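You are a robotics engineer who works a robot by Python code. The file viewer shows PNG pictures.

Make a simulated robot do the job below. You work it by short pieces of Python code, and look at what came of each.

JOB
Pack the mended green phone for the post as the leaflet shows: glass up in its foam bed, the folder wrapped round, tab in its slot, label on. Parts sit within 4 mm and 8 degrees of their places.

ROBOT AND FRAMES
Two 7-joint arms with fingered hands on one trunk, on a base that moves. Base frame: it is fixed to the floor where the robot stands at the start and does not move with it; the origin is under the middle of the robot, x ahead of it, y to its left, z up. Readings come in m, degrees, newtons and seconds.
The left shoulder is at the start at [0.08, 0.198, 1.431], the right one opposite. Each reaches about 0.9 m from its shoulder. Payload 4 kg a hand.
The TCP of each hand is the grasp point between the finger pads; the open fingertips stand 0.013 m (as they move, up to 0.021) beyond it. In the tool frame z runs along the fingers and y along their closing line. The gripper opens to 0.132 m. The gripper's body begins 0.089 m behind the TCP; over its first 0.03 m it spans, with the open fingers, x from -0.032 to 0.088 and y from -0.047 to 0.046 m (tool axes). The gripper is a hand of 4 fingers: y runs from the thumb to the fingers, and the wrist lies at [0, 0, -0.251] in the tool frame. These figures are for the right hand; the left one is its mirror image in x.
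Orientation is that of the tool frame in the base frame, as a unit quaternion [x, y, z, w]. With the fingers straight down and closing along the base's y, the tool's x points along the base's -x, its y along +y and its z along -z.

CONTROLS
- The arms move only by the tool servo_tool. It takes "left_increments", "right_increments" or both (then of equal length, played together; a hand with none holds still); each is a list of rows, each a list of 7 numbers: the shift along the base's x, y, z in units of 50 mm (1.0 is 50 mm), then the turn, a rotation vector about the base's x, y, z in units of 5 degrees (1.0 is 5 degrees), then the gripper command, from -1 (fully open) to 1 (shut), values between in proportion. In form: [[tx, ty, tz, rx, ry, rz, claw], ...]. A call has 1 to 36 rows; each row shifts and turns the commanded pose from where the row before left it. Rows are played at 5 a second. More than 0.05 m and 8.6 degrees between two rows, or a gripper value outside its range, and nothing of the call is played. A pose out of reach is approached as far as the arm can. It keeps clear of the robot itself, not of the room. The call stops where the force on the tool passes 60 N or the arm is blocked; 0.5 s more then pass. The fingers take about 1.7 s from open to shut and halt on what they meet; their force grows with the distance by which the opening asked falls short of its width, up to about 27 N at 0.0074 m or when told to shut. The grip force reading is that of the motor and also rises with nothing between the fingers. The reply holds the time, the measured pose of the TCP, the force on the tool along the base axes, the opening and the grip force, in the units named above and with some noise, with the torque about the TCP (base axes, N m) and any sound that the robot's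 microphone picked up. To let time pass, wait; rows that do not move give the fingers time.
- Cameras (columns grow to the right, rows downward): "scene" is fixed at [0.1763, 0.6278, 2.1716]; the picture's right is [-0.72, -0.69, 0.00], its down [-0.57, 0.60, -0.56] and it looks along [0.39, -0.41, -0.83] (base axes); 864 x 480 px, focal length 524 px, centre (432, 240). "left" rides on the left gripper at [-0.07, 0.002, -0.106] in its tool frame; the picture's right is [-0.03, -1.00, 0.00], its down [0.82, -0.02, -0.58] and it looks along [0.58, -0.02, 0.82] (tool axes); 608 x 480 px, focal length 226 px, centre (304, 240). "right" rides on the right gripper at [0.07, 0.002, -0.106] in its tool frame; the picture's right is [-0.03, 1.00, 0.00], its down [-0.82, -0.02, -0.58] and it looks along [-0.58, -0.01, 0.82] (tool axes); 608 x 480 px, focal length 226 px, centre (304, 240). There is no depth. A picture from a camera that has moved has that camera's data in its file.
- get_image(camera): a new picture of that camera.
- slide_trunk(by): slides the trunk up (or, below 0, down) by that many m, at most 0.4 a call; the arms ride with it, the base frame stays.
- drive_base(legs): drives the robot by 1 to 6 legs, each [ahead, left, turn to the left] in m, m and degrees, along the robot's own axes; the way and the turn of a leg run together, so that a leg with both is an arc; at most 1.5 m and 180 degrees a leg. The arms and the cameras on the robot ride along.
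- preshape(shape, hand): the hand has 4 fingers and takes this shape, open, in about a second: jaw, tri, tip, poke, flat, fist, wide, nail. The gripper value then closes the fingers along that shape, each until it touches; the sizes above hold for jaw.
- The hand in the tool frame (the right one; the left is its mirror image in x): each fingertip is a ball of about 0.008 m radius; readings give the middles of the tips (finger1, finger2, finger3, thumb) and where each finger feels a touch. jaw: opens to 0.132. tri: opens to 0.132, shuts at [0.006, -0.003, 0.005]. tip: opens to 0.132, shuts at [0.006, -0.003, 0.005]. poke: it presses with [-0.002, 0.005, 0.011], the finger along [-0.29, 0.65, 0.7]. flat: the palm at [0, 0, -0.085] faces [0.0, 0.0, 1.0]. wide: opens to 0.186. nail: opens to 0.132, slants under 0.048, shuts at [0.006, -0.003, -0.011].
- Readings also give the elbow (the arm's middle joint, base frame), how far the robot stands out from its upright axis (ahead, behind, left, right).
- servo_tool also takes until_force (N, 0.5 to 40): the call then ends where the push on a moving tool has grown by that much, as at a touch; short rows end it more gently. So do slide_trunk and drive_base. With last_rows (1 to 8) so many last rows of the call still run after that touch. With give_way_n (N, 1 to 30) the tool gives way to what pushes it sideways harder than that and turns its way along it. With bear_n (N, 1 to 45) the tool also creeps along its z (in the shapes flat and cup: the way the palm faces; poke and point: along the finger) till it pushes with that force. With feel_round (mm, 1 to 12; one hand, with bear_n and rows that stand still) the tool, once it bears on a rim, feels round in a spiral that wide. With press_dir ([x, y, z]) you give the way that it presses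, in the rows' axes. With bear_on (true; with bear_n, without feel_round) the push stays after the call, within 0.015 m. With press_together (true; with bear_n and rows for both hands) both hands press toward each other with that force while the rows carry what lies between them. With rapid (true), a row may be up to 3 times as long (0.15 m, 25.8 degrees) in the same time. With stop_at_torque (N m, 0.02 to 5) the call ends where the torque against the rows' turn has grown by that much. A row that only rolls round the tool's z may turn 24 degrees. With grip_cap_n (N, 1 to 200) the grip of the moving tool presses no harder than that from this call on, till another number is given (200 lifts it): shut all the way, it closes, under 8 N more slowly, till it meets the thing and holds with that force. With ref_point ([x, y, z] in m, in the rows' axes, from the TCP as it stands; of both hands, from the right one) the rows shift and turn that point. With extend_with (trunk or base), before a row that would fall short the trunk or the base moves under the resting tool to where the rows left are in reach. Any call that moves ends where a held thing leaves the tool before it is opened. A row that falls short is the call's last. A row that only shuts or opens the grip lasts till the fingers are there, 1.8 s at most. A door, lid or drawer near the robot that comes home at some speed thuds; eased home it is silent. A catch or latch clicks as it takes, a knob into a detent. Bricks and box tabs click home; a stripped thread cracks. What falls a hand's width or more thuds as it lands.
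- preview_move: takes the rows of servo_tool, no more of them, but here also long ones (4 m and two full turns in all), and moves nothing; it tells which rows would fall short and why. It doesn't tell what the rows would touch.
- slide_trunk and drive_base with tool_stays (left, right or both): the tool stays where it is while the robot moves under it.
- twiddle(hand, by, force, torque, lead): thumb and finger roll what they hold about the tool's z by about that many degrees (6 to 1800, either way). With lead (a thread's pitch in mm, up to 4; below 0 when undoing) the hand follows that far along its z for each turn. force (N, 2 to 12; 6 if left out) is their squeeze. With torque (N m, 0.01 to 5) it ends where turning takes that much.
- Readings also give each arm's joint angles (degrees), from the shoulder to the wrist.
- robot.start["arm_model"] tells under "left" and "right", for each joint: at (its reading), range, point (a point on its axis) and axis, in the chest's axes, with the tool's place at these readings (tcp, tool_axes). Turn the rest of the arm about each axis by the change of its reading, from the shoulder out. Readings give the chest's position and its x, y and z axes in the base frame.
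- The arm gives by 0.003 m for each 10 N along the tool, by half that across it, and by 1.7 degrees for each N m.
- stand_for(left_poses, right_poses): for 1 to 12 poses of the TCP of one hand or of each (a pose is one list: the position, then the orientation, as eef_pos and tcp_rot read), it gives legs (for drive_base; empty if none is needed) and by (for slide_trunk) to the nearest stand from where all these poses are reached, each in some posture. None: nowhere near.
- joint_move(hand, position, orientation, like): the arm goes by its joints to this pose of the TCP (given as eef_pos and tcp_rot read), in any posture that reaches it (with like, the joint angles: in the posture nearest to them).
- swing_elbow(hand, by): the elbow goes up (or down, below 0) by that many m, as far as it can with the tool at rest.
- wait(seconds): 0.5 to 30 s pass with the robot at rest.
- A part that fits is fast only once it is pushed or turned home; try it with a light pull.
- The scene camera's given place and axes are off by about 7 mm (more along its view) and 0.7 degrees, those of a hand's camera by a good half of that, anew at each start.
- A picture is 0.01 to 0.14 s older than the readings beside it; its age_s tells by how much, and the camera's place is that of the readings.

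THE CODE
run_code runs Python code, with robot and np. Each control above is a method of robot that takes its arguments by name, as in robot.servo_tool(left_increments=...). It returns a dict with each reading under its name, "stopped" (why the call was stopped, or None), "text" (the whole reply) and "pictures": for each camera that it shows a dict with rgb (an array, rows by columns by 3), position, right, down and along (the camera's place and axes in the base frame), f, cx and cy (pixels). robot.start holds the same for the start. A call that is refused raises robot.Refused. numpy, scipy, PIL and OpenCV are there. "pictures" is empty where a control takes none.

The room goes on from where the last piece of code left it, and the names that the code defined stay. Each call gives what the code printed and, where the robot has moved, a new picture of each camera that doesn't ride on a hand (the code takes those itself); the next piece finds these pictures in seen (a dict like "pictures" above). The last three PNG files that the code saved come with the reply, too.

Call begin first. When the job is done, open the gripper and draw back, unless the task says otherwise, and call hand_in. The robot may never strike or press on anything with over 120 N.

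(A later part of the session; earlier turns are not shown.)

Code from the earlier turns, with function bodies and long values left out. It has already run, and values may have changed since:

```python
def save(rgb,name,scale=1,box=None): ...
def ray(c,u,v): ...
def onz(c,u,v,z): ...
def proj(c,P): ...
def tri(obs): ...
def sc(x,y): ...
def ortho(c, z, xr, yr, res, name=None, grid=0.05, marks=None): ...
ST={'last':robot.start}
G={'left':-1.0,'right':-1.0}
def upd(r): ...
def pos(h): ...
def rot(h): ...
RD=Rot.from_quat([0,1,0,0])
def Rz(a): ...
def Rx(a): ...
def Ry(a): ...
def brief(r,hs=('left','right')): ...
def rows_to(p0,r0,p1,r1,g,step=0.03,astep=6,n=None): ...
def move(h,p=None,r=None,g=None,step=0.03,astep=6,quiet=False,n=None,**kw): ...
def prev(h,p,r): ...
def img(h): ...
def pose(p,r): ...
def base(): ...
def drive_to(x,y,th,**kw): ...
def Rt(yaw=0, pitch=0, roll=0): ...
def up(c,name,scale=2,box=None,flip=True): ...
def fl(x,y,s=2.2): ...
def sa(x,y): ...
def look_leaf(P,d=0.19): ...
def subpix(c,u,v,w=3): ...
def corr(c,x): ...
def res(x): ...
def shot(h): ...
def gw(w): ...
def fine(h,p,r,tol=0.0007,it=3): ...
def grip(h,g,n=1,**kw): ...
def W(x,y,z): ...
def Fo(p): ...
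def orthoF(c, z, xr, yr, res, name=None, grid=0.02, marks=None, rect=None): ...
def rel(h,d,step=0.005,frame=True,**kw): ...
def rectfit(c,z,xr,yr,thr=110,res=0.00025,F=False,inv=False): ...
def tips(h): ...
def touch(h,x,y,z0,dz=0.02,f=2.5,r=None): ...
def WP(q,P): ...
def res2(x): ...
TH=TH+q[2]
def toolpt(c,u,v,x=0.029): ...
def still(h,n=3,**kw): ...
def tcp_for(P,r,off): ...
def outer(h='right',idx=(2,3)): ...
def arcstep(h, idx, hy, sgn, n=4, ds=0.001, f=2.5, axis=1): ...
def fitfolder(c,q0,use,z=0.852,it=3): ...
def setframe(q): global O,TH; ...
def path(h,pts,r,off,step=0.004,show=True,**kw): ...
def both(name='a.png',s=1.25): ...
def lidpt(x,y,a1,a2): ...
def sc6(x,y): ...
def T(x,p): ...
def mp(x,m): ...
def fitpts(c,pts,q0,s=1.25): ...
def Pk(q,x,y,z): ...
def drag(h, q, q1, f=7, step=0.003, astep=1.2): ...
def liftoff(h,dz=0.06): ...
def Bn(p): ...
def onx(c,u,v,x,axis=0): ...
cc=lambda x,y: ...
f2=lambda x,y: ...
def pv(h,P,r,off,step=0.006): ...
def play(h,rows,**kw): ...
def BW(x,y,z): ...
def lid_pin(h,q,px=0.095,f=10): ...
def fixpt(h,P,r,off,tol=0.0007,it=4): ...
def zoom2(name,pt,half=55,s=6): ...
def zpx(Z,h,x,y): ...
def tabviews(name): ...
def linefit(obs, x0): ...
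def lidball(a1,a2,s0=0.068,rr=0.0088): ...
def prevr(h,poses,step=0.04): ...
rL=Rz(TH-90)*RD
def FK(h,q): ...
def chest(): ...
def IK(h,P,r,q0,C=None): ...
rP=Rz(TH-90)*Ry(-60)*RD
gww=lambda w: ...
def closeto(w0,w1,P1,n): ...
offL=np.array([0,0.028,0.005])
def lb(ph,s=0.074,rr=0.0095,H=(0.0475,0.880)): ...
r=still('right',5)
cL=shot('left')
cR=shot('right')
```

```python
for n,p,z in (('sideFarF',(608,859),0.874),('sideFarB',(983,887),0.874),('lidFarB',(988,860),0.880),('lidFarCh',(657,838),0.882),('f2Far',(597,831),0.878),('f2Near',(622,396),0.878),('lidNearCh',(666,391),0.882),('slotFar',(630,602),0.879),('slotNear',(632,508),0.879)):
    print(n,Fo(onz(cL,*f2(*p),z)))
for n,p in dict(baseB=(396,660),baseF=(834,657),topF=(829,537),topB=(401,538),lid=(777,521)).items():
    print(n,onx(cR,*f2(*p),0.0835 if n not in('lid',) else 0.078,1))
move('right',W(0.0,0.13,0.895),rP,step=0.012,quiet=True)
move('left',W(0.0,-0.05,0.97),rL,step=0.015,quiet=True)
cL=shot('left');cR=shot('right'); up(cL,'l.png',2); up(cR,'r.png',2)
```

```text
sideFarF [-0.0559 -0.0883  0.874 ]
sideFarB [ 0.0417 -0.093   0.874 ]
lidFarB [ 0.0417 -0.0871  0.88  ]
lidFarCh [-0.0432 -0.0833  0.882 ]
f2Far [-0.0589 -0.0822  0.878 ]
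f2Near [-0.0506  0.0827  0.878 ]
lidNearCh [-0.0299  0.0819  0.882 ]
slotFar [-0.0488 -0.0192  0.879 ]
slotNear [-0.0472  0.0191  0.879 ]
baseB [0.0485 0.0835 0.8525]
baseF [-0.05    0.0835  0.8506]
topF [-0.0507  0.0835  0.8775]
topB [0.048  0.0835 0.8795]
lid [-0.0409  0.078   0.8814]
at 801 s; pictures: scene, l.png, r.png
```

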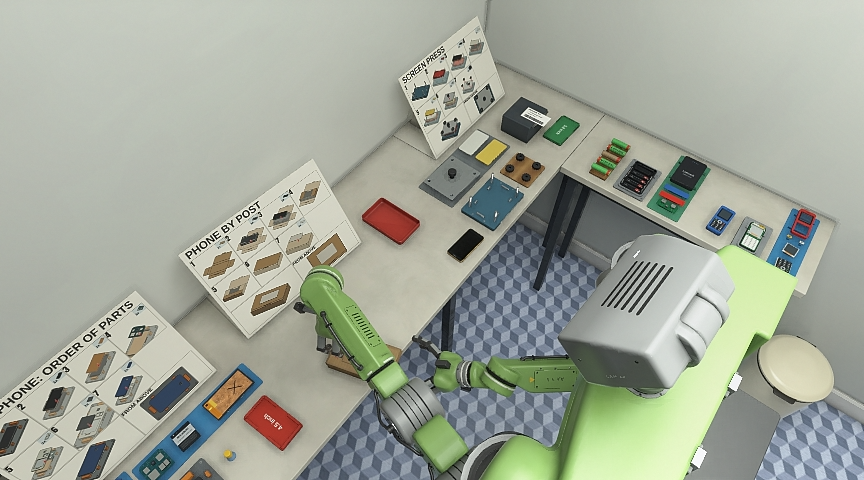

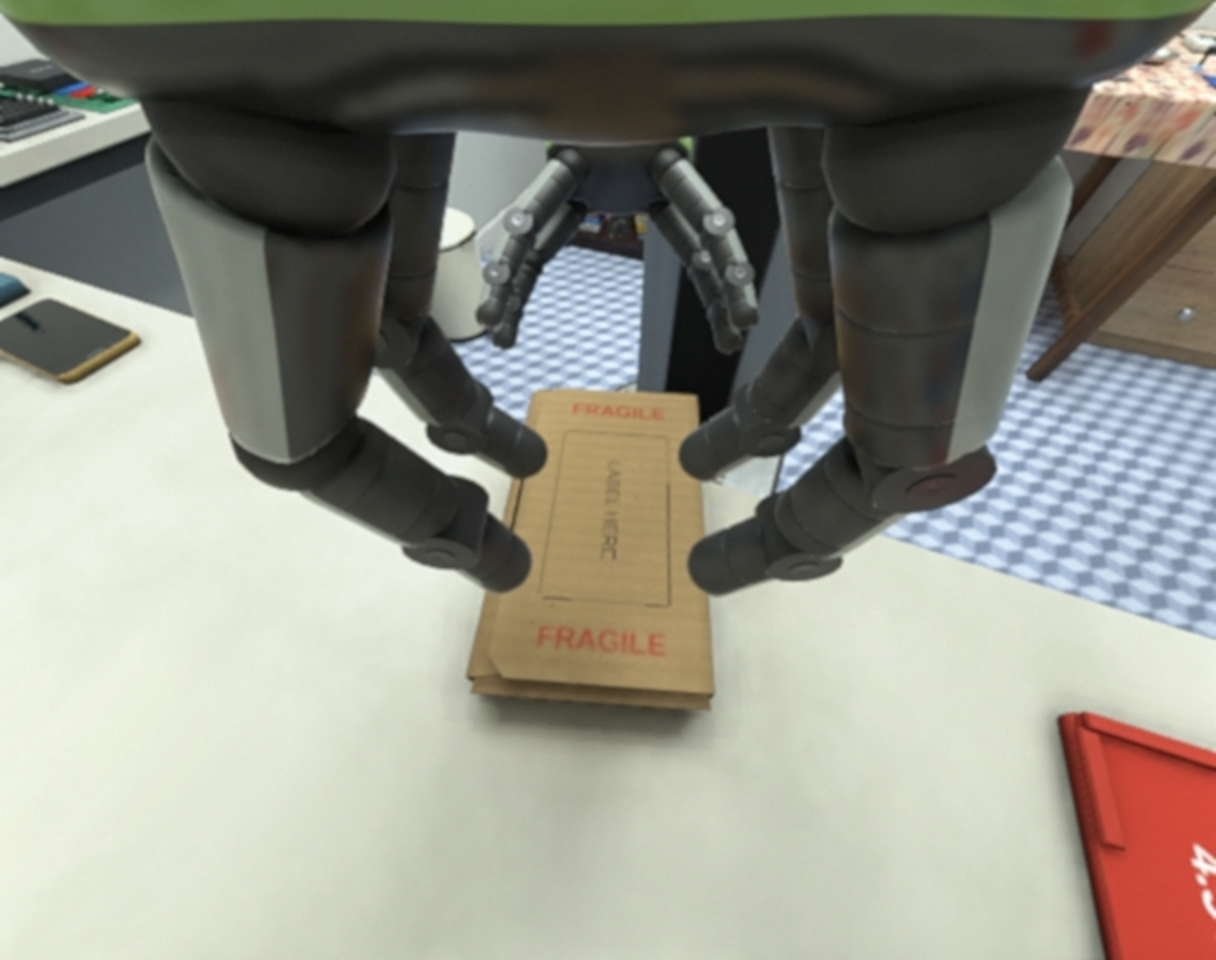

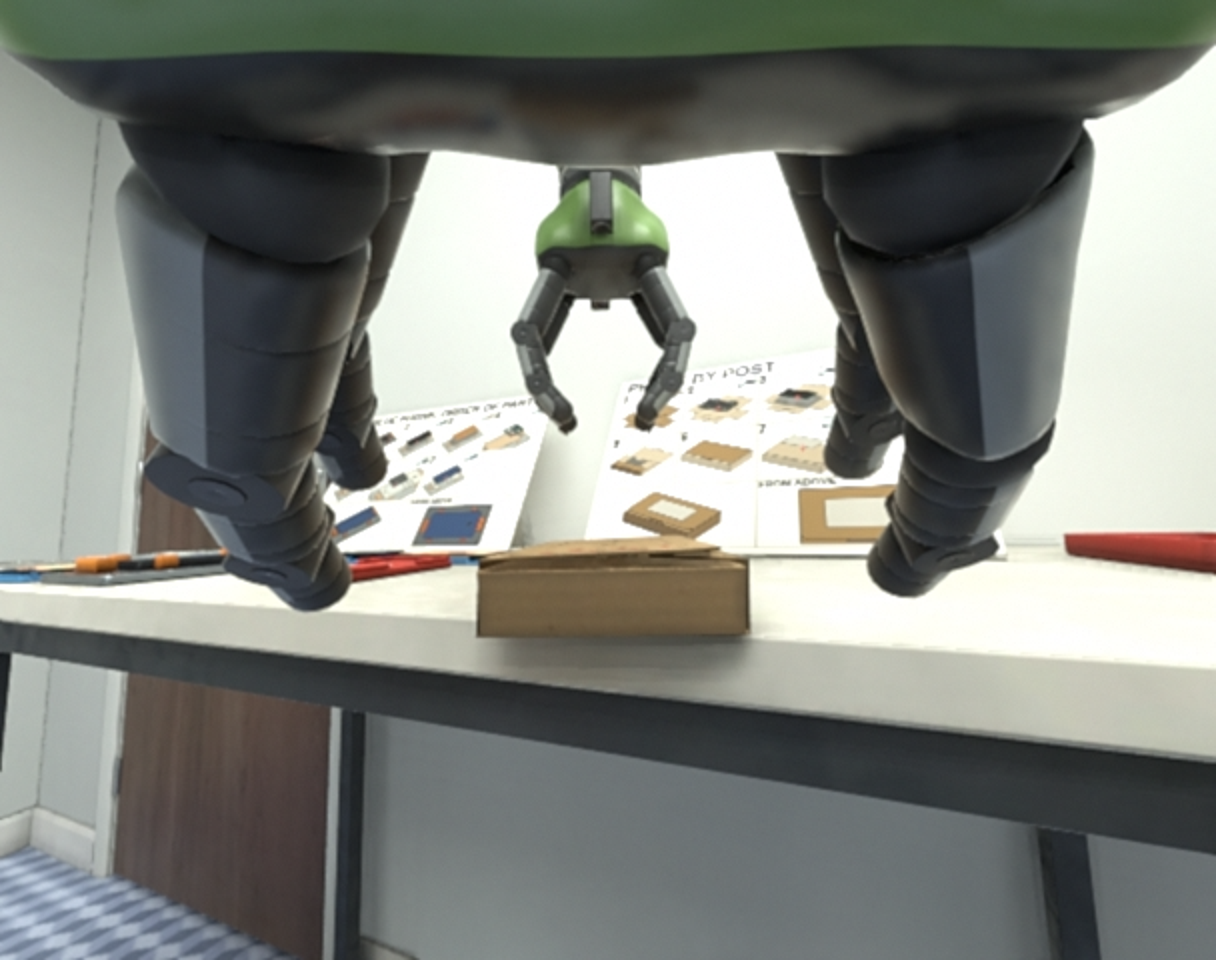

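```python
setframe([-0.0049,-0.0015,-2.8])
rL=Rz(TH-90)*RD; rP=Rz(TH-90)*Ry(-60)*RD
move('right',W(0.0,0.16,0.89),rP,step=0.012,quiet=True)
r=upd(robot.preshape(shape='jaw',hand='right')); G['right']=-1
grip('right',gw(0.04))
move('left',W(0,0,0.93),rL,g=-1,step=0.012,quiet=True); still('left',3)
fine('left',W(0,0,0.905),rL,it=2)
r=move('left',W(0,0,0.8705),rL,step=0.004,until_force=3)
fine('left',W(0,0,0.8705),rL,it=2)
print(tips('left'))
both('now.png')
```

```text
frame [0.6601 0.3764 0.    ] 114.0289027000773
right [0.5116 0.3104 0.8895] rpy [ -1.  -59.6  24.9] F [0.1, 0.2, -0.3] w 0.0399 gf 0.1
  > right joints allow a turn about the tool's z of: [40.0, -300.0]
  > stops so far: 2
left [0.6593 0.3775 0.9064] rpy [-0.2 -0.1 24.1] F [-0.4, -0.1, 0.4] w 0.1316 gf 0.1
  > left joints allow a turn about the tool's z of: [80.0, -280.0]
  > stops so far: 2
left [0.6603 0.3785 0.8701] rpy [ 0.3 -0.1 23.8] F [-0.7, -0.5, -0.8] w 0.1316 gf 0.1
  > left joints allow a turn about the tool's z of: [80.0, -270.0]
  > stops so far: 2
left [0.6604 0.3766 0.8701] rpy [-0.2 -0.2 24.1] F [-0.4, 1.1, -0.3] w 0.1316 gf 0.0
  > left joints allow a turn about the tool's z of: [80.0, -270.0]
  > stops so far: 2
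[[ 0.0743 -0.0181  0.8649]
 [ 0.0744  0.0174  0.8655]
 [-0.0739  0.0174  0.865 ]
 [-0.0732 -0.0182  0.864 ]]
at 813 s; pictures: scene, now.png
```

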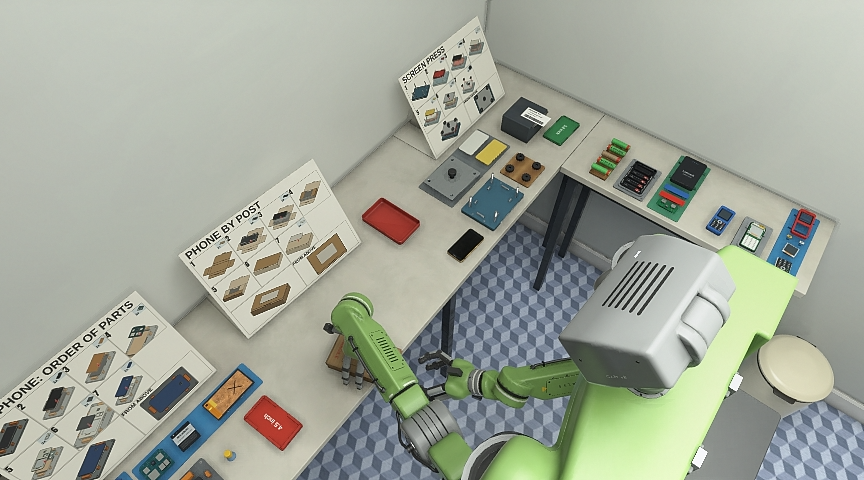

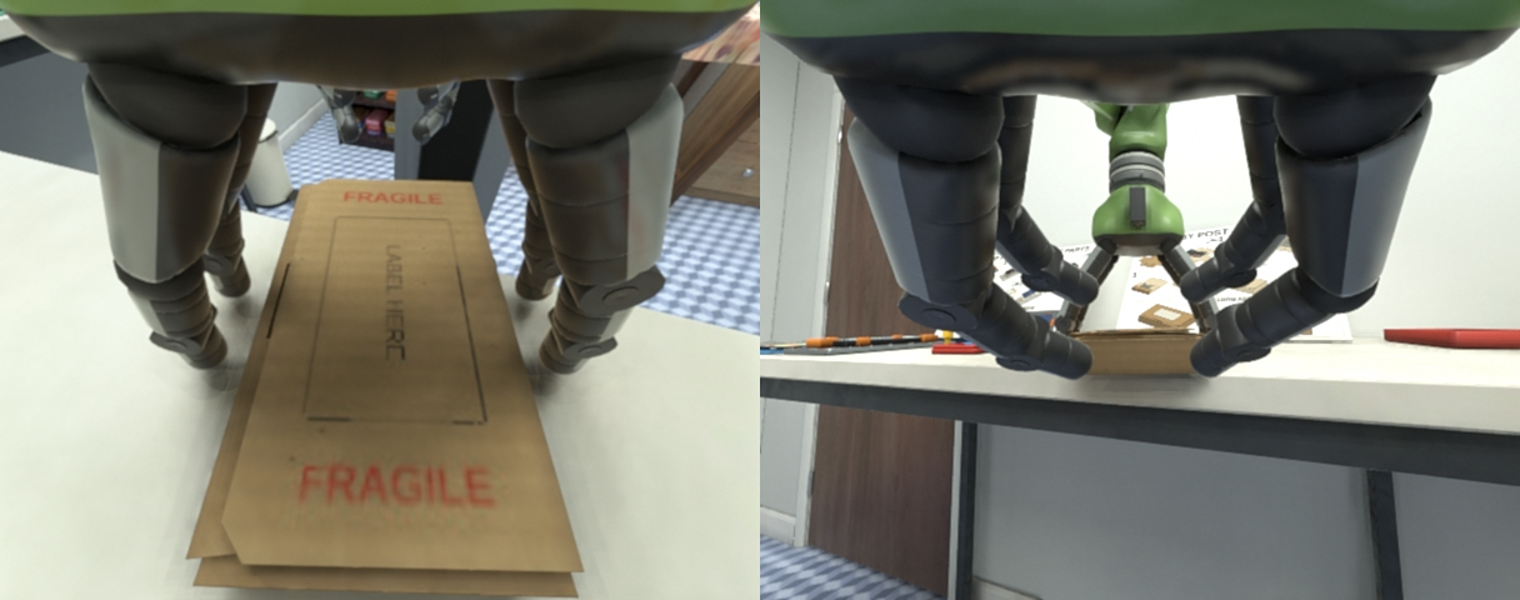

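```python
rows=[[0]*6+[gw(w)] for w in (0.122,0.113,0.106,0.101,0.096,0.091,0.088,0.088,0.088)]
G['left']=gw(0.088)
r=play('left',rows,grip_cap_n=10); brief(r,('left',)); print(tips('left'),r.get('left_touch'))
offP=np.array([0.018,0,0.005])
path('right',[(0,0.112,0.8665)],rP,offP,step=0.008)
fixpt('right',(0,0.107,0.8665),rP,offP,it=2)
print(tips('right'))
r=path('right',[(0,0.0945,0.8665)],rP,offP,step=0.001,until_force=4)
print(r.get('right_touch'),r['left_force'])
both('now.png')
```

```text
left [0.6604 0.3766 0.8701] rpy [-0.2 -0.2 24.1] F [0.5, -0.1, 0.4] w 0.1005 gf 10.4
  > left joints allow a turn about the tool's z of: [80.0, -270.0]
  > heard: click
  > stops so far: 2
[[ 0.0554 -0.0178  0.8637]
 [ 0.0569  0.0175  0.8639]
 [-0.056   0.0178  0.8644]
 [-0.0562 -0.0186  0.8647]] [[-0.0177, 0.0508, 0.0073], [0.0182, 0.0509, 0.0071], [0.018, -0.0501, 0.0064], [-0.0178, -0.0515, 0.0029]]
right pt [0.0004 0.1103 0.8648] F [-0.5  0.3 -0.8] [] 
  > stops so far: 2
right fix [0.0001 0.1061 0.8659] [-0.7, -0.3, -0.5]
[[ 0.0277  0.1059  0.8657]
 [ 0.0261  0.0886  0.8972]
 [-0.0287  0.0883  0.8969]
 [-0.0282  0.1075  0.8651]]
right pt [0.0001 0.0955 0.8638] F [-0.2  0.8  0.3] [True, False, False, False] 
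  > stops so far: 2
[[0.0135, 0.0289, 0.0135], None, None, None] [0.5, 0.0, 0.7]
at 822 s; pictures: scene, now.png
```

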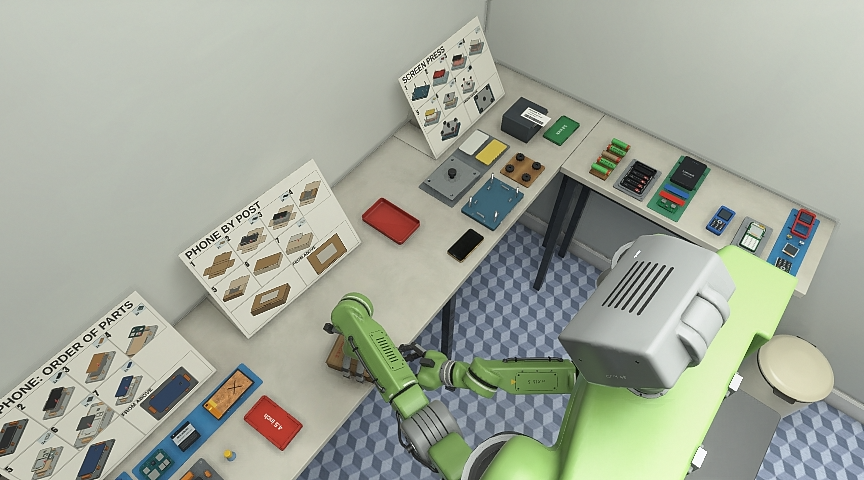

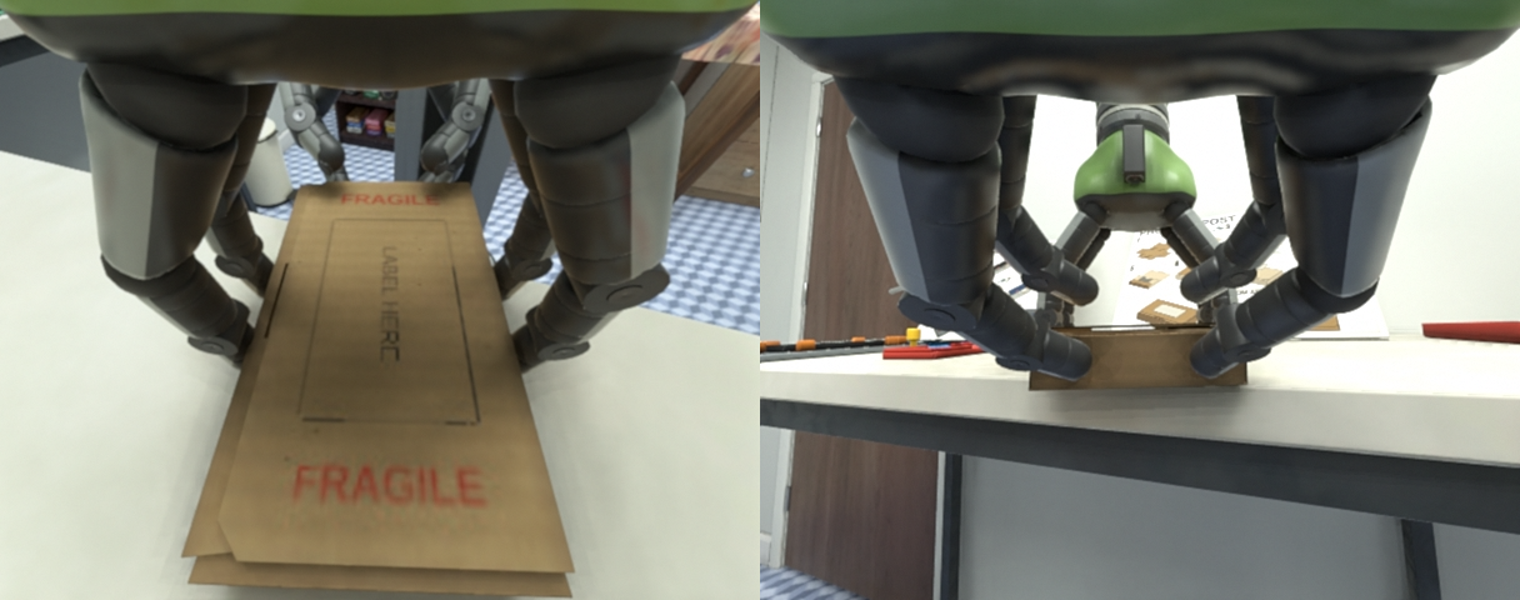

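```python
def tuck(y0,y1,z=0.868,fmax=4.5):
    fixpt('right',(0,y0,z),rP,offP,it=3)
    for i in range(14):
        P=Fo(pos('right')+rot('right').apply(offP))
        if P[1]<=y1+0.0003: break
        d=Rz(TH).apply([0-P[0]*0.5,-0.001,(z-P[2])*0.5])
        r=play('right',[list(d/0.05)+[0,0,0,G['right']]]+[[0]*6+[G['right']]]*3)
        F=Rz(-TH).apply(r['right_force']); P=Fo(pos('right')+rot('right').apply(offP))
        print(P,F.round(1),Rz(-TH).apply(r['left_force']).round(1),[t is not None for t in (r.get('right_touch') or [])],[l for l in r['text'].split('\n') if 'heard' in l])
        if F[1]>fmax: break
tuck(0.0985,0.0905)
both('now.png')
```

```text
right fix [0.0005 0.0985 0.8676] [-0.8, 0.6, 0.1]
[0.0002 0.0981 0.869 ] [0.6 0.1 0. ] [-0.6 -1.1  0.4] [] []
[0.     0.0971 0.8687] [-0.6  2.9 -0.2] [-0.5 -2.5  0. ] [True, False, False, False] []
[0.0017 0.0979 0.8692] [0.9 2.9 0.9] [-0.7 -2.3  0.3] [True, False, False, False] []
[-0.0011  0.0959  0.8683] [0.4 3.6 0.5] [ 0.6 -4.2  0.2] [True, False, False, True] []
[-0.0004  0.0956  0.8665] [ 0.7  4.5 -0.1] [-0.2 -4.5 -0.5] [True, False, False, True] []
at 828 s; pictures: scene, now.png
```

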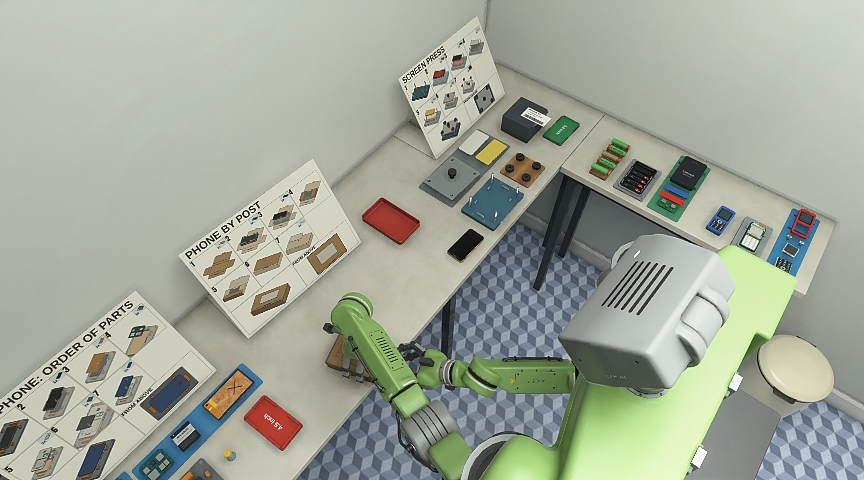

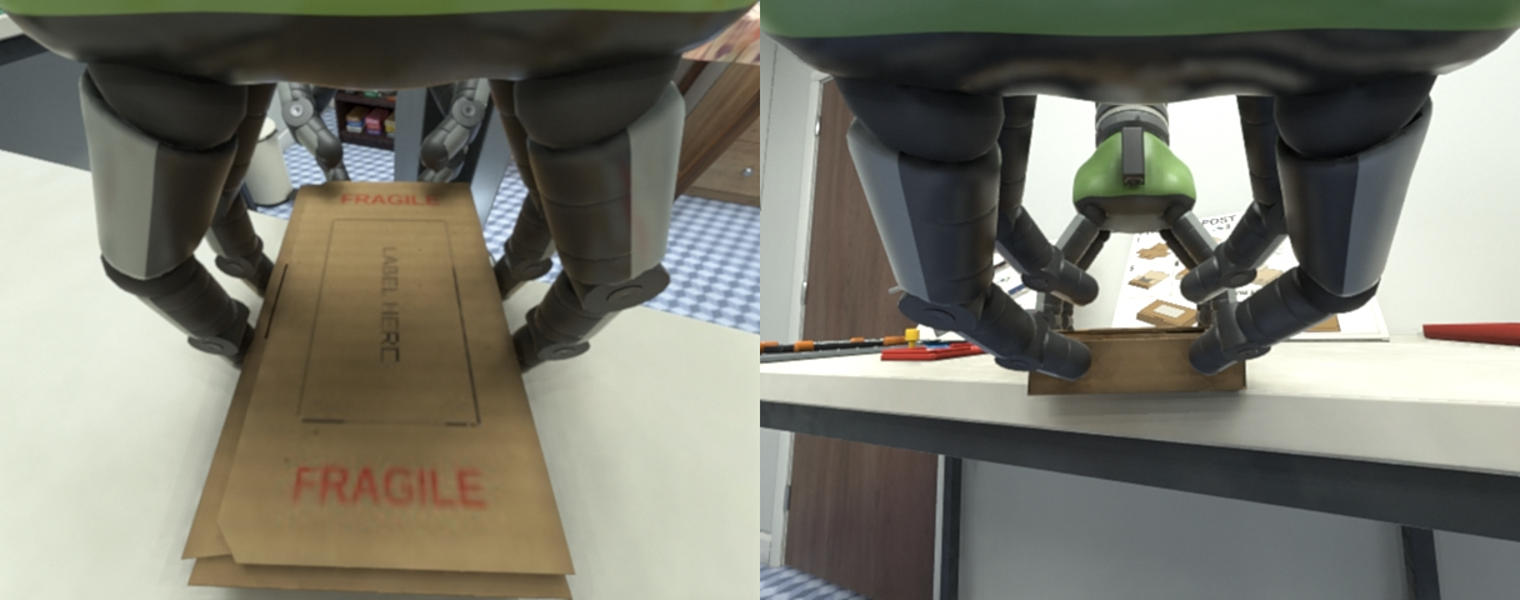

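```python
def tuck2(y1,z=0.868,fmax=9):
    for i in range(14):
        P=Fo(pos('right')+rot('right').apply(offP)); Lp=Fo(pos('left'))
        if P[1]-Lp[1]<=y1+0.0003: break
        d=Rz(TH).apply([0-P[0]*0.3,-0.001,(z-P[2])*0.4])
        r=play('right',[list(d/0.05)+[0,0,0,G['right']]]+[[0]*6+[G['right']]]*3)
        F=Rz(-TH).apply(r['right_force']); P=Fo(pos('right')+rot('right').apply(offP))
        print(P,Fo(pos('left')),F.round(1),[t is not None for t in (r.get('right_touch') or [])],[l for l in r['text'].split('\n') if 'heard' in l])
        if F[1]>fmax: break
tuck2(0.0912)
both('now.png')
```

```text
[-0.0002  0.0952  0.8681] [-0.0006 -0.0017  0.8716] [0.5 4.3 0.9] [True, False, False, True] []
[-0.0008  0.0934  0.8677] [-0.0007 -0.0018  0.8716] [ 0.5  5.  -0.7] [True, False, False, True] []
[-0.0009  0.0929  0.8684] [-0.0006 -0.0019  0.8716] [1.  5.2 0.9] [True, False, False, False] []
[-0.0008  0.0925  0.8679] [ 0.0003 -0.0019  0.8721] [ 0.3  5.  -0.2] [True, False, False, True] []
[-0.0002  0.0914  0.8675] [ 0.0005 -0.0022  0.8721] [-0.4  6.9 -0.7] [True, False, False, True] []
[-0.0001  0.0925  0.8672] [ 0.     -0.0029  0.8712] [-1.1  8.1  0.3] [True, False, False, True] []
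[0.0004 0.0901 0.8668] [ 0.0002 -0.0034  0.8712] [-1.1  9.7  0.3] [True, False, False, True] []
at 835 s; pictures: scene, now.png
```

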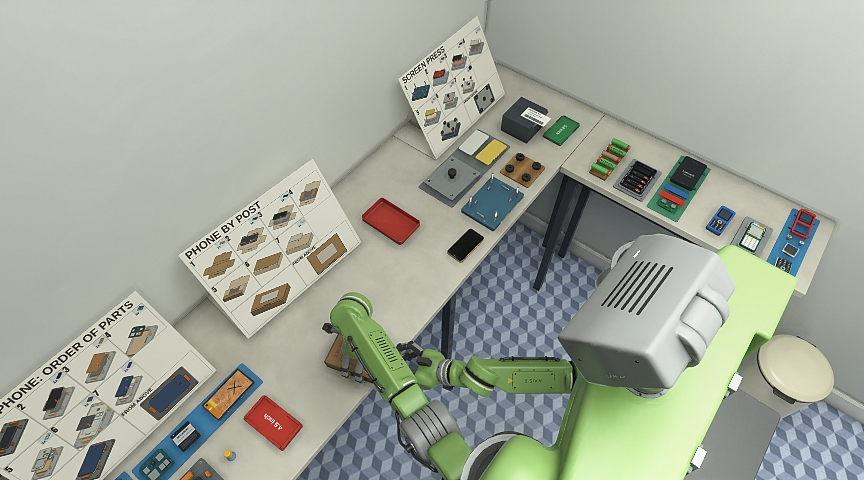

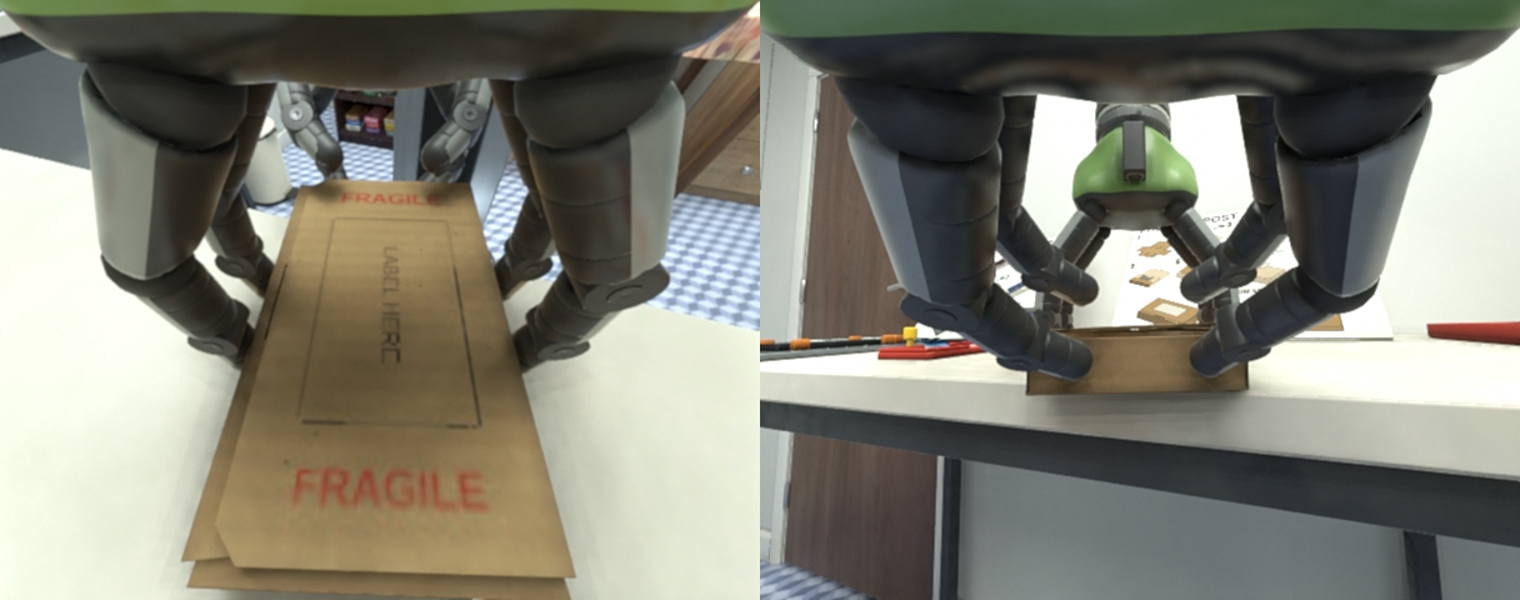

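```python
path('right',[(0,0.105,0.868)],rP,offP,step=0.002)
path('right',[(0,0.165,0.872)],rP,offP,step=0.012)
grip('right',-1)
rel('left',[0,-0.004,0.003],step=0.001)
PL=pos('left').copy(); rL0=rot('left')
def turnL(a,P=None,astep=4):
    r=play('left',rows_to(pos('left'),rot('left'),PL if P is None else P,Rz(a)*rL,G['left'],0.006,astep),until_force=8); brief(r,('left',)); return r
turnL(90)
cR=shot('right'); up(cR,'r.png',4,box=(170,130,440,290))
both('now.png')
```

```text
right pt [-0.0003  0.1022  0.8698] F [ 0.2 -0.5 -0.2] [] 
  > stops so far: 2
right pt [0.0023 0.1618 0.8737] F [-0.5 -0.3  0.5] [] 
  > stops so far: 2
right [0.5157 0.3145 0.8918] rpy [  0.2 -60.4  23.8] F [-0.1, -0.1, 0.1] w 0.1318 gf 0.1
  > right joints allow a turn about the tool's z of: [40.0, -300.0]
  > stops so far: 2
left Fo [-0.0002 -0.0026  0.8722] F [0.0, 0.1, -1.5] 
left [0.6623 0.3771 0.8733] rpy [  0.1  -0.2 114.3] F [0.7, -0.6, -2.4] w 0.0991 gf 10.0
  > left joints allow a turn about the tool's z of: [170.0, -180.0]
  > stops so far: 2
at 847 s; pictures: scene, r.png, now.png
```

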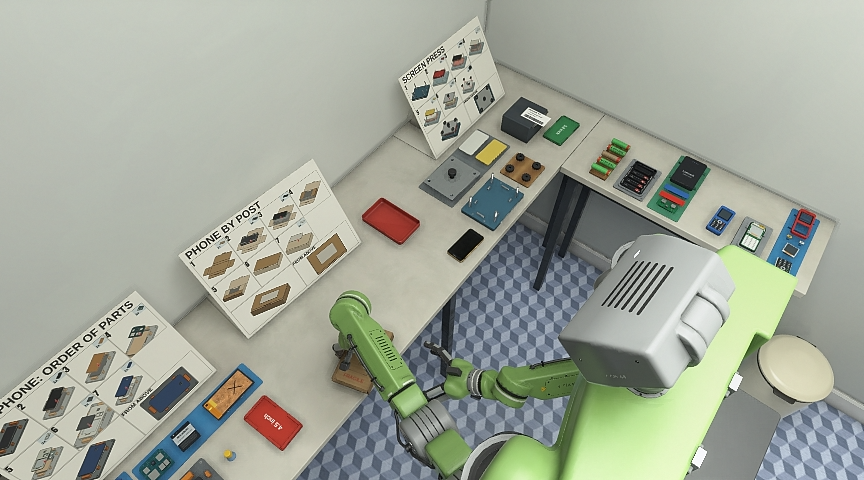

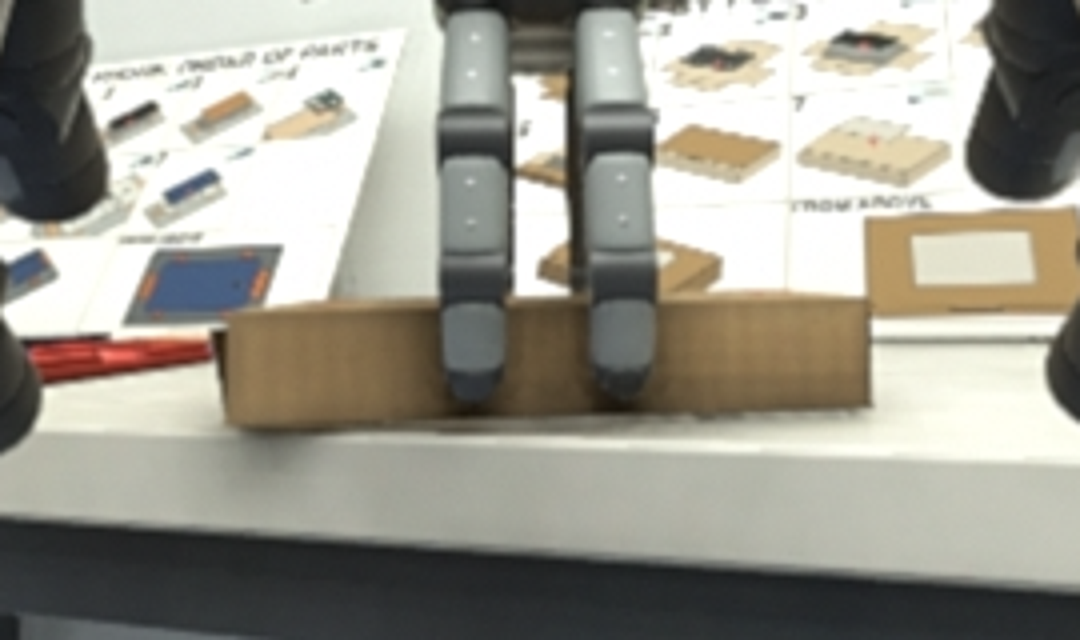

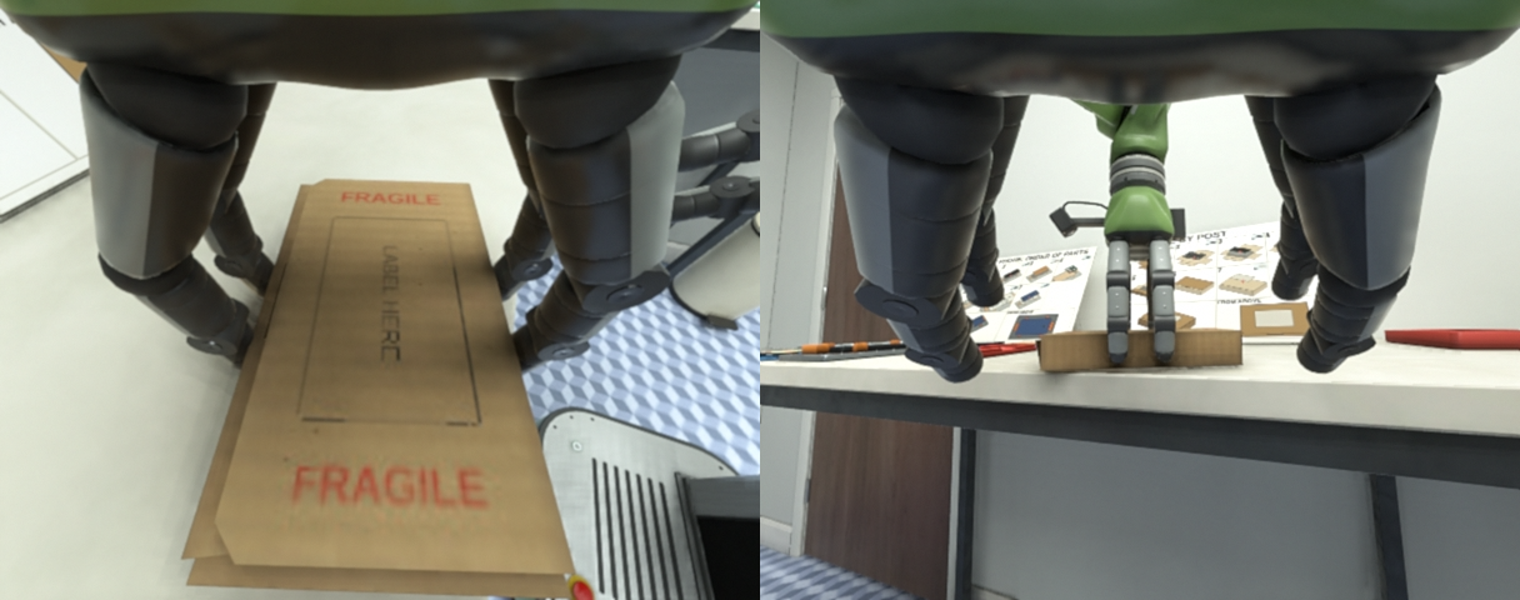

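```python
turnL(180,W(0,0,0.8735))
fine('left',W(0,0,0.8715),Rz(180)*rL,it=2)
print(ST['last']['left_force'])
grip('right',gw(0.04))
path('right',[(0,0.112,0.868)],rP,offP,step=0.008)
fixpt('right',(0,0.104,0.868),rP,offP,it=2)
r=path('right',[(0,0.0985,0.868)],rP,offP,step=0.001,until_force=4)
tuck2(0.0925,fmax=8)
both('now.png')
```

```text
left [0.6625 0.3783 0.8736] rpy [  -0.1   -0.1 -156.1] F [-0.7, -0.1, -1.9] w 0.0995 gf 10.2
  > left joints allow a turn about the tool's z of: [260.0, -90.0]
  > stops so far: 2
left [0.6598 0.3761 0.8702] rpy [  -0.    -0.2 -156. ] F [0.5, 0.8, -1.5] w 0.0995 gf 10.3
  > left joints allow a turn about the tool's z of: [260.0, -90.0]
  > stops so far: 2
[0.5, 0.8, -1.5]
right [0.5156 0.3143 0.8922] rpy [  0.2 -60.4  23.8] F [-0.1, 0.4, -0.2] w 0.0398 gf 0.0
  > right joints allow a turn about the tool's z of: [40.0, -300.0]
  > stops so far: 2
right pt [-0.0016  0.1159  0.8655] F [ 0.4 -0.8 -0.5] [] 
  > stops so far: 2
right fix [-0.      0.1064  0.8663] [0.1, 0.3, 0.3]
right pt [-0.0007  0.0971  0.8687] F [ 0.7  0.  -0.1] [] 
  > heard: click
  > stops so far: 2
[-0.0007  0.0972  0.8687] [0.     0.0003 0.8703] [-0.2  0.5  0.1] [] []
[0.0005 0.0954 0.8679] [0.     0.0003 0.8703] [-0.4  0.1  0.5] [False, False, False, True] []
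[0.0007 0.0933 0.8694] [0.0001 0.0002 0.8704] [-0.8  1.2  0.5] [False, False, False, True] []
[0.0003 0.0929 0.8689] [0.     0.0001 0.8704] [-0.   2.4  0.6] [True, False, False, True] []
at 865 s; pictures: scene, now.png
```

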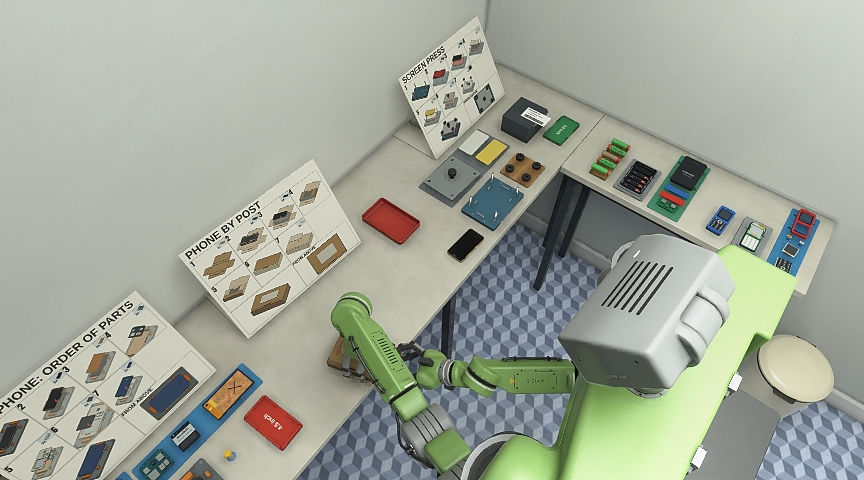

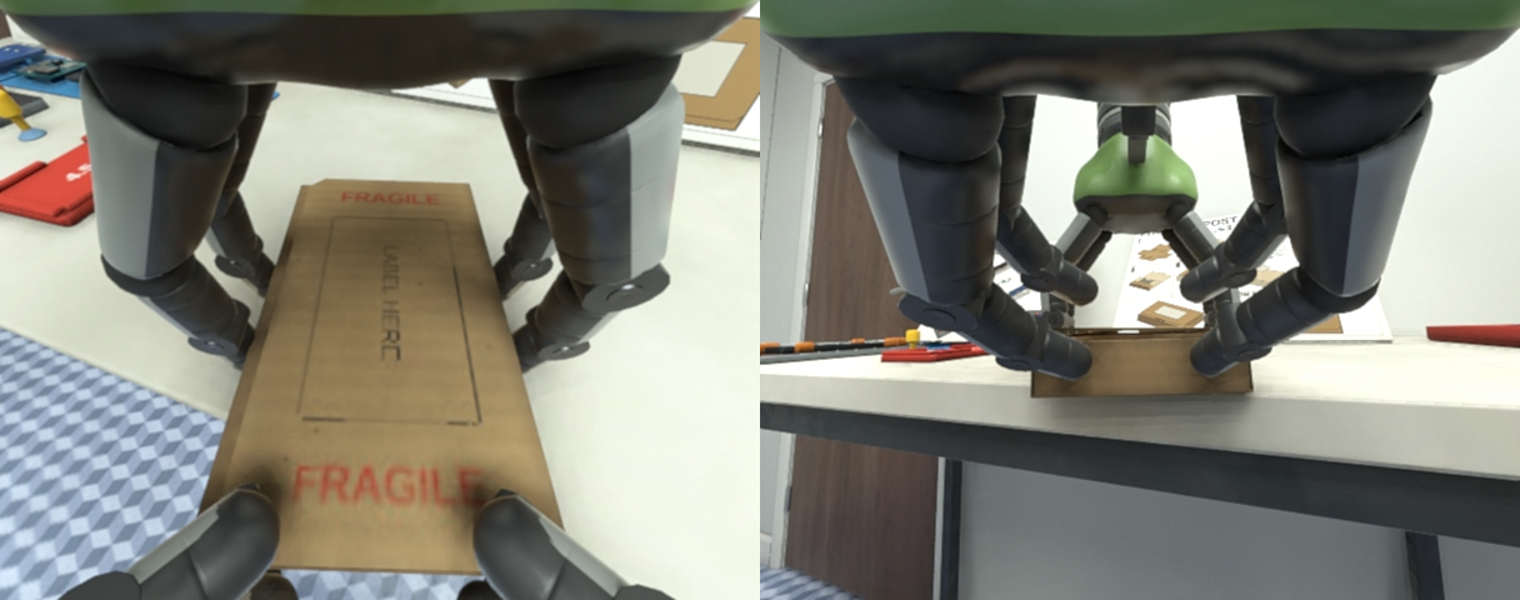

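```python
tuck2(0.0905,fmax=6)
path('right',[(0,0.105,0.868)],rP,offP,step=0.002)
path('right',[(0,0.17,0.874)],rP,offP,step=0.012)
grip('right',-1)
cL=shot('left'); up(cL,'l.png',2)
```

```text
[-0.0013  0.0934  0.8677] [ 0.0003 -0.0015  0.8714] [0.7 4.4 0.9] [True, False, False, True] []
[0.0013 0.0921 0.8681] [ 0.0004 -0.0017  0.8714] [-0.4  4.   0.2] [True, False, False, True] []
[-0.0004  0.0919  0.8673] [ 0.0005 -0.002   0.8716] [-0.2  5.4  0.8] [True, False, False, True] []
[-0.0011  0.0918  0.8671] [-0.     -0.0005  0.8711] [0.6 5.8 0.6] [True, False, False, True] []
[0.0001 0.0909 0.8682] [ 0.0001 -0.0008  0.8711] [ 1.   6.1 -0.3] [True, False, False, True] []
right pt [0.0005 0.1022 0.8696] F [ 0.  -0.4  0.1] [] 
  > stops so far: 2
right pt [-0.003   0.1702  0.8732] F [-0.1 -0.5 -0.4] [] 
  > stops so far: 2
right [0.5103 0.3066 0.8913] rpy [ -0.8 -60.   24.5] F [0.9, 0.3, -0.2] w 0.1318 gf 0.1
  > right joints allow a turn about the tool's z of: [40.0, -300.0]
  > stops so far: 2
at 875 s; pictures: scene, l.png
```

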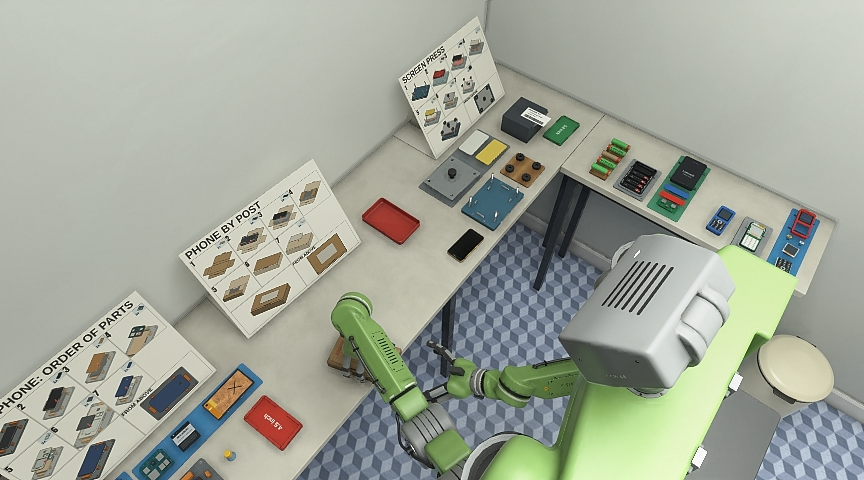

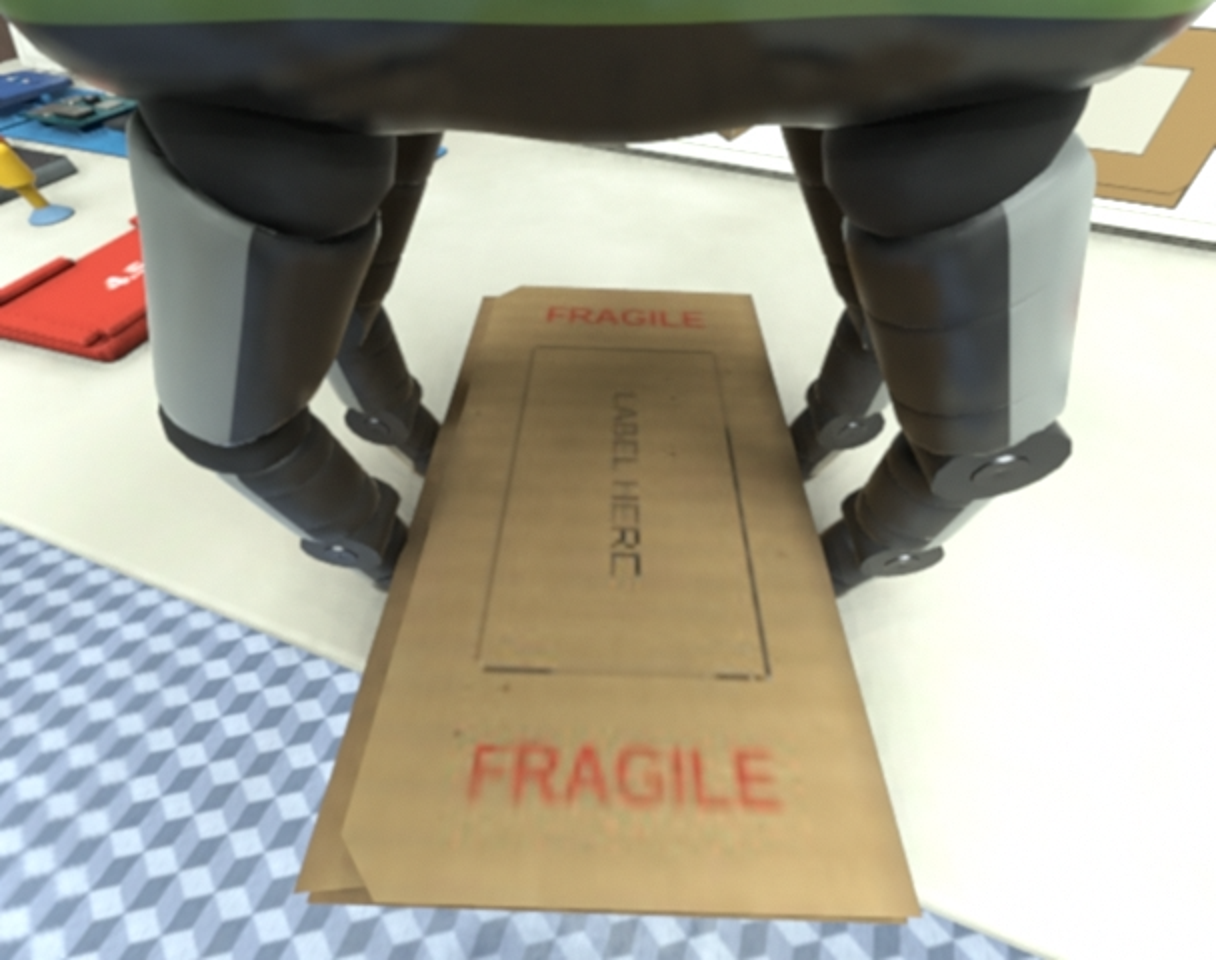

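```python
rel('left',[0,0,0.003],step=0.001)
A=364.5-TH; print(A)
Pt=np.array([0.676,0.439,0.875])
r=turnL(A,Pt,astep=3)
r=play('left',[[0,0,-0.001/0.05,0,0,0,G['left']]]*7,until_force=2.5); brief(r,('left',))
rows=[[0]*6+[gw(w)] for w in (0.096,0.102,0.108,0.116,0.124,0.132,0.132)]
G['left']=-1
r=play('left',rows); brief(r,('left',))
both('now.png')
```

```text
left Fo [-0.0006 -0.0002  0.8746] F [0.4, 0.3, -2.3] 
250.4710972999227
left [0.6744 0.4379 0.8739] rpy [  0.1   0.2 -85.5] F [0.4, 0.4, -2.6] w 0.0993 gf 10.0
  > left joints allow a turn about the tool's z of: [320.0, -30.0]
  > stops so far: 2
left [0.6763 0.4378 0.8711] rpy [  0.    0.2 -85.7] F [-0.3, -0.2, 1.0] w 0.0996 gf 9.6
STOPPED: stopped in row 6 (left hand): the force on the tool changed by as much as was asked; the commanded pose now lies on the row's line, as far along as the tool got
  > left joints allow a turn about the tool's z of: [320.0, -30.0]
  > stops so far: 2
  > stopped in row 6 (left hand): the force on the tool changed by as much as was asked; the commanded pose now lies on the row's line, as far along as the tool got
left [0.6762 0.4377 0.8713] rpy [  0.1   0.2 -85.7] F [0.9, 0.5, -0.2] w 0.1314 gf 0.0
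  > left joints allow a turn about the tool's z of: [320.0, -30.0]
  > heard: click
  > stops so far: 2
at 886 s; pictures: scene, now.png
```

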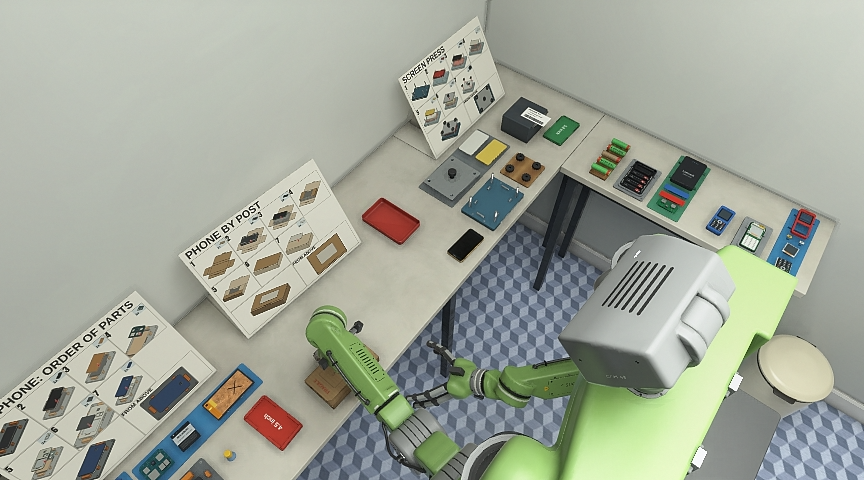

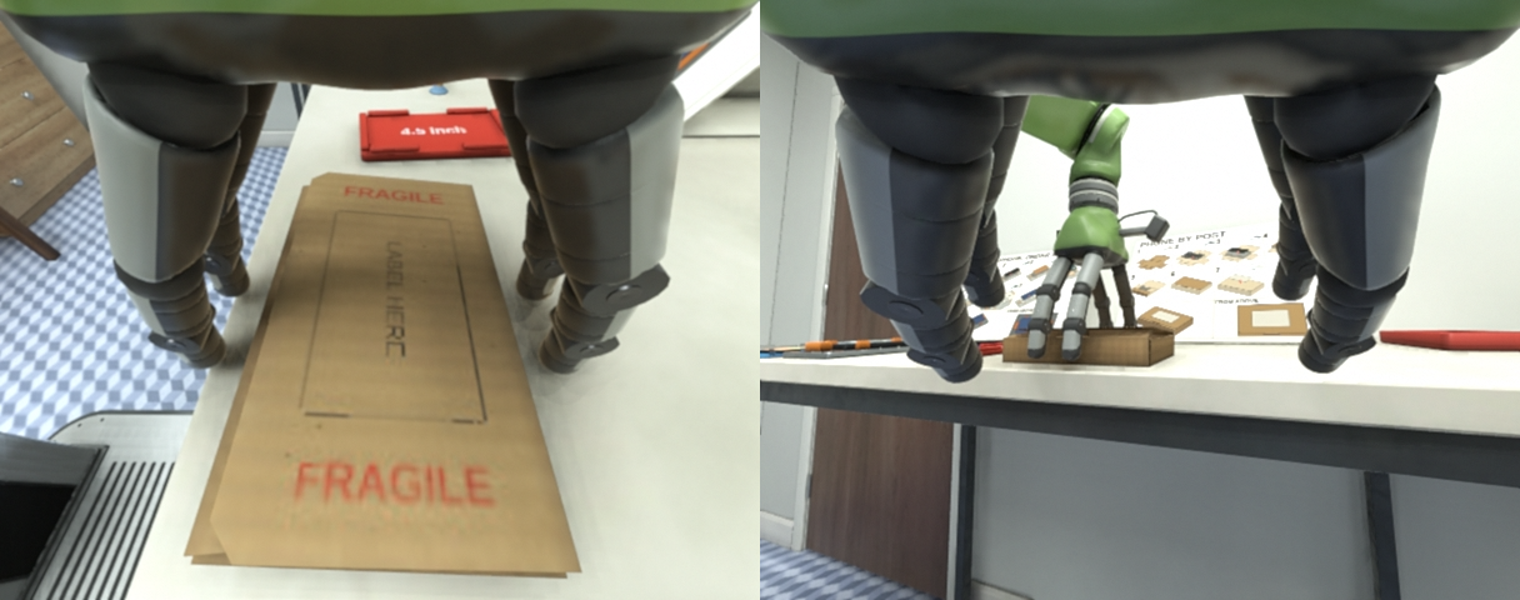

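```python
O=np.array([0.6762,0.4377,0.0]); TH=4.3
rLv=Rz(TH-90)*RD
move('left',W(0,0,0.93),rLv,step=0.01,quiet=True)
move('left',W(0.0,0.10,1.0),rLv,step=0.02,quiet=True)
rF=Rz(TH+20)*Ry(-55)*RD
prevr('right',[(W(-0.10,-0.04,0.91),rF)])
move('right',W(-0.10,-0.04,0.91),rF,step=0.015)
cR=shot('right'); up(cR,'r.png',5,box=(190,130,420,280))
both('now.png')
```

```text
3 every row is in reach
right [0.5805 0.3921 0.9108] rpy [ -0.3 -55.3  24.7] F [-0.4, -0.1, -0.6] w 0.1318 gf 0.0
  > right joints allow a turn about the tool's z of: [60.0, -280.0]
  > stops so far: 2
at 891 s; pictures: scene, r.png, now.png
```

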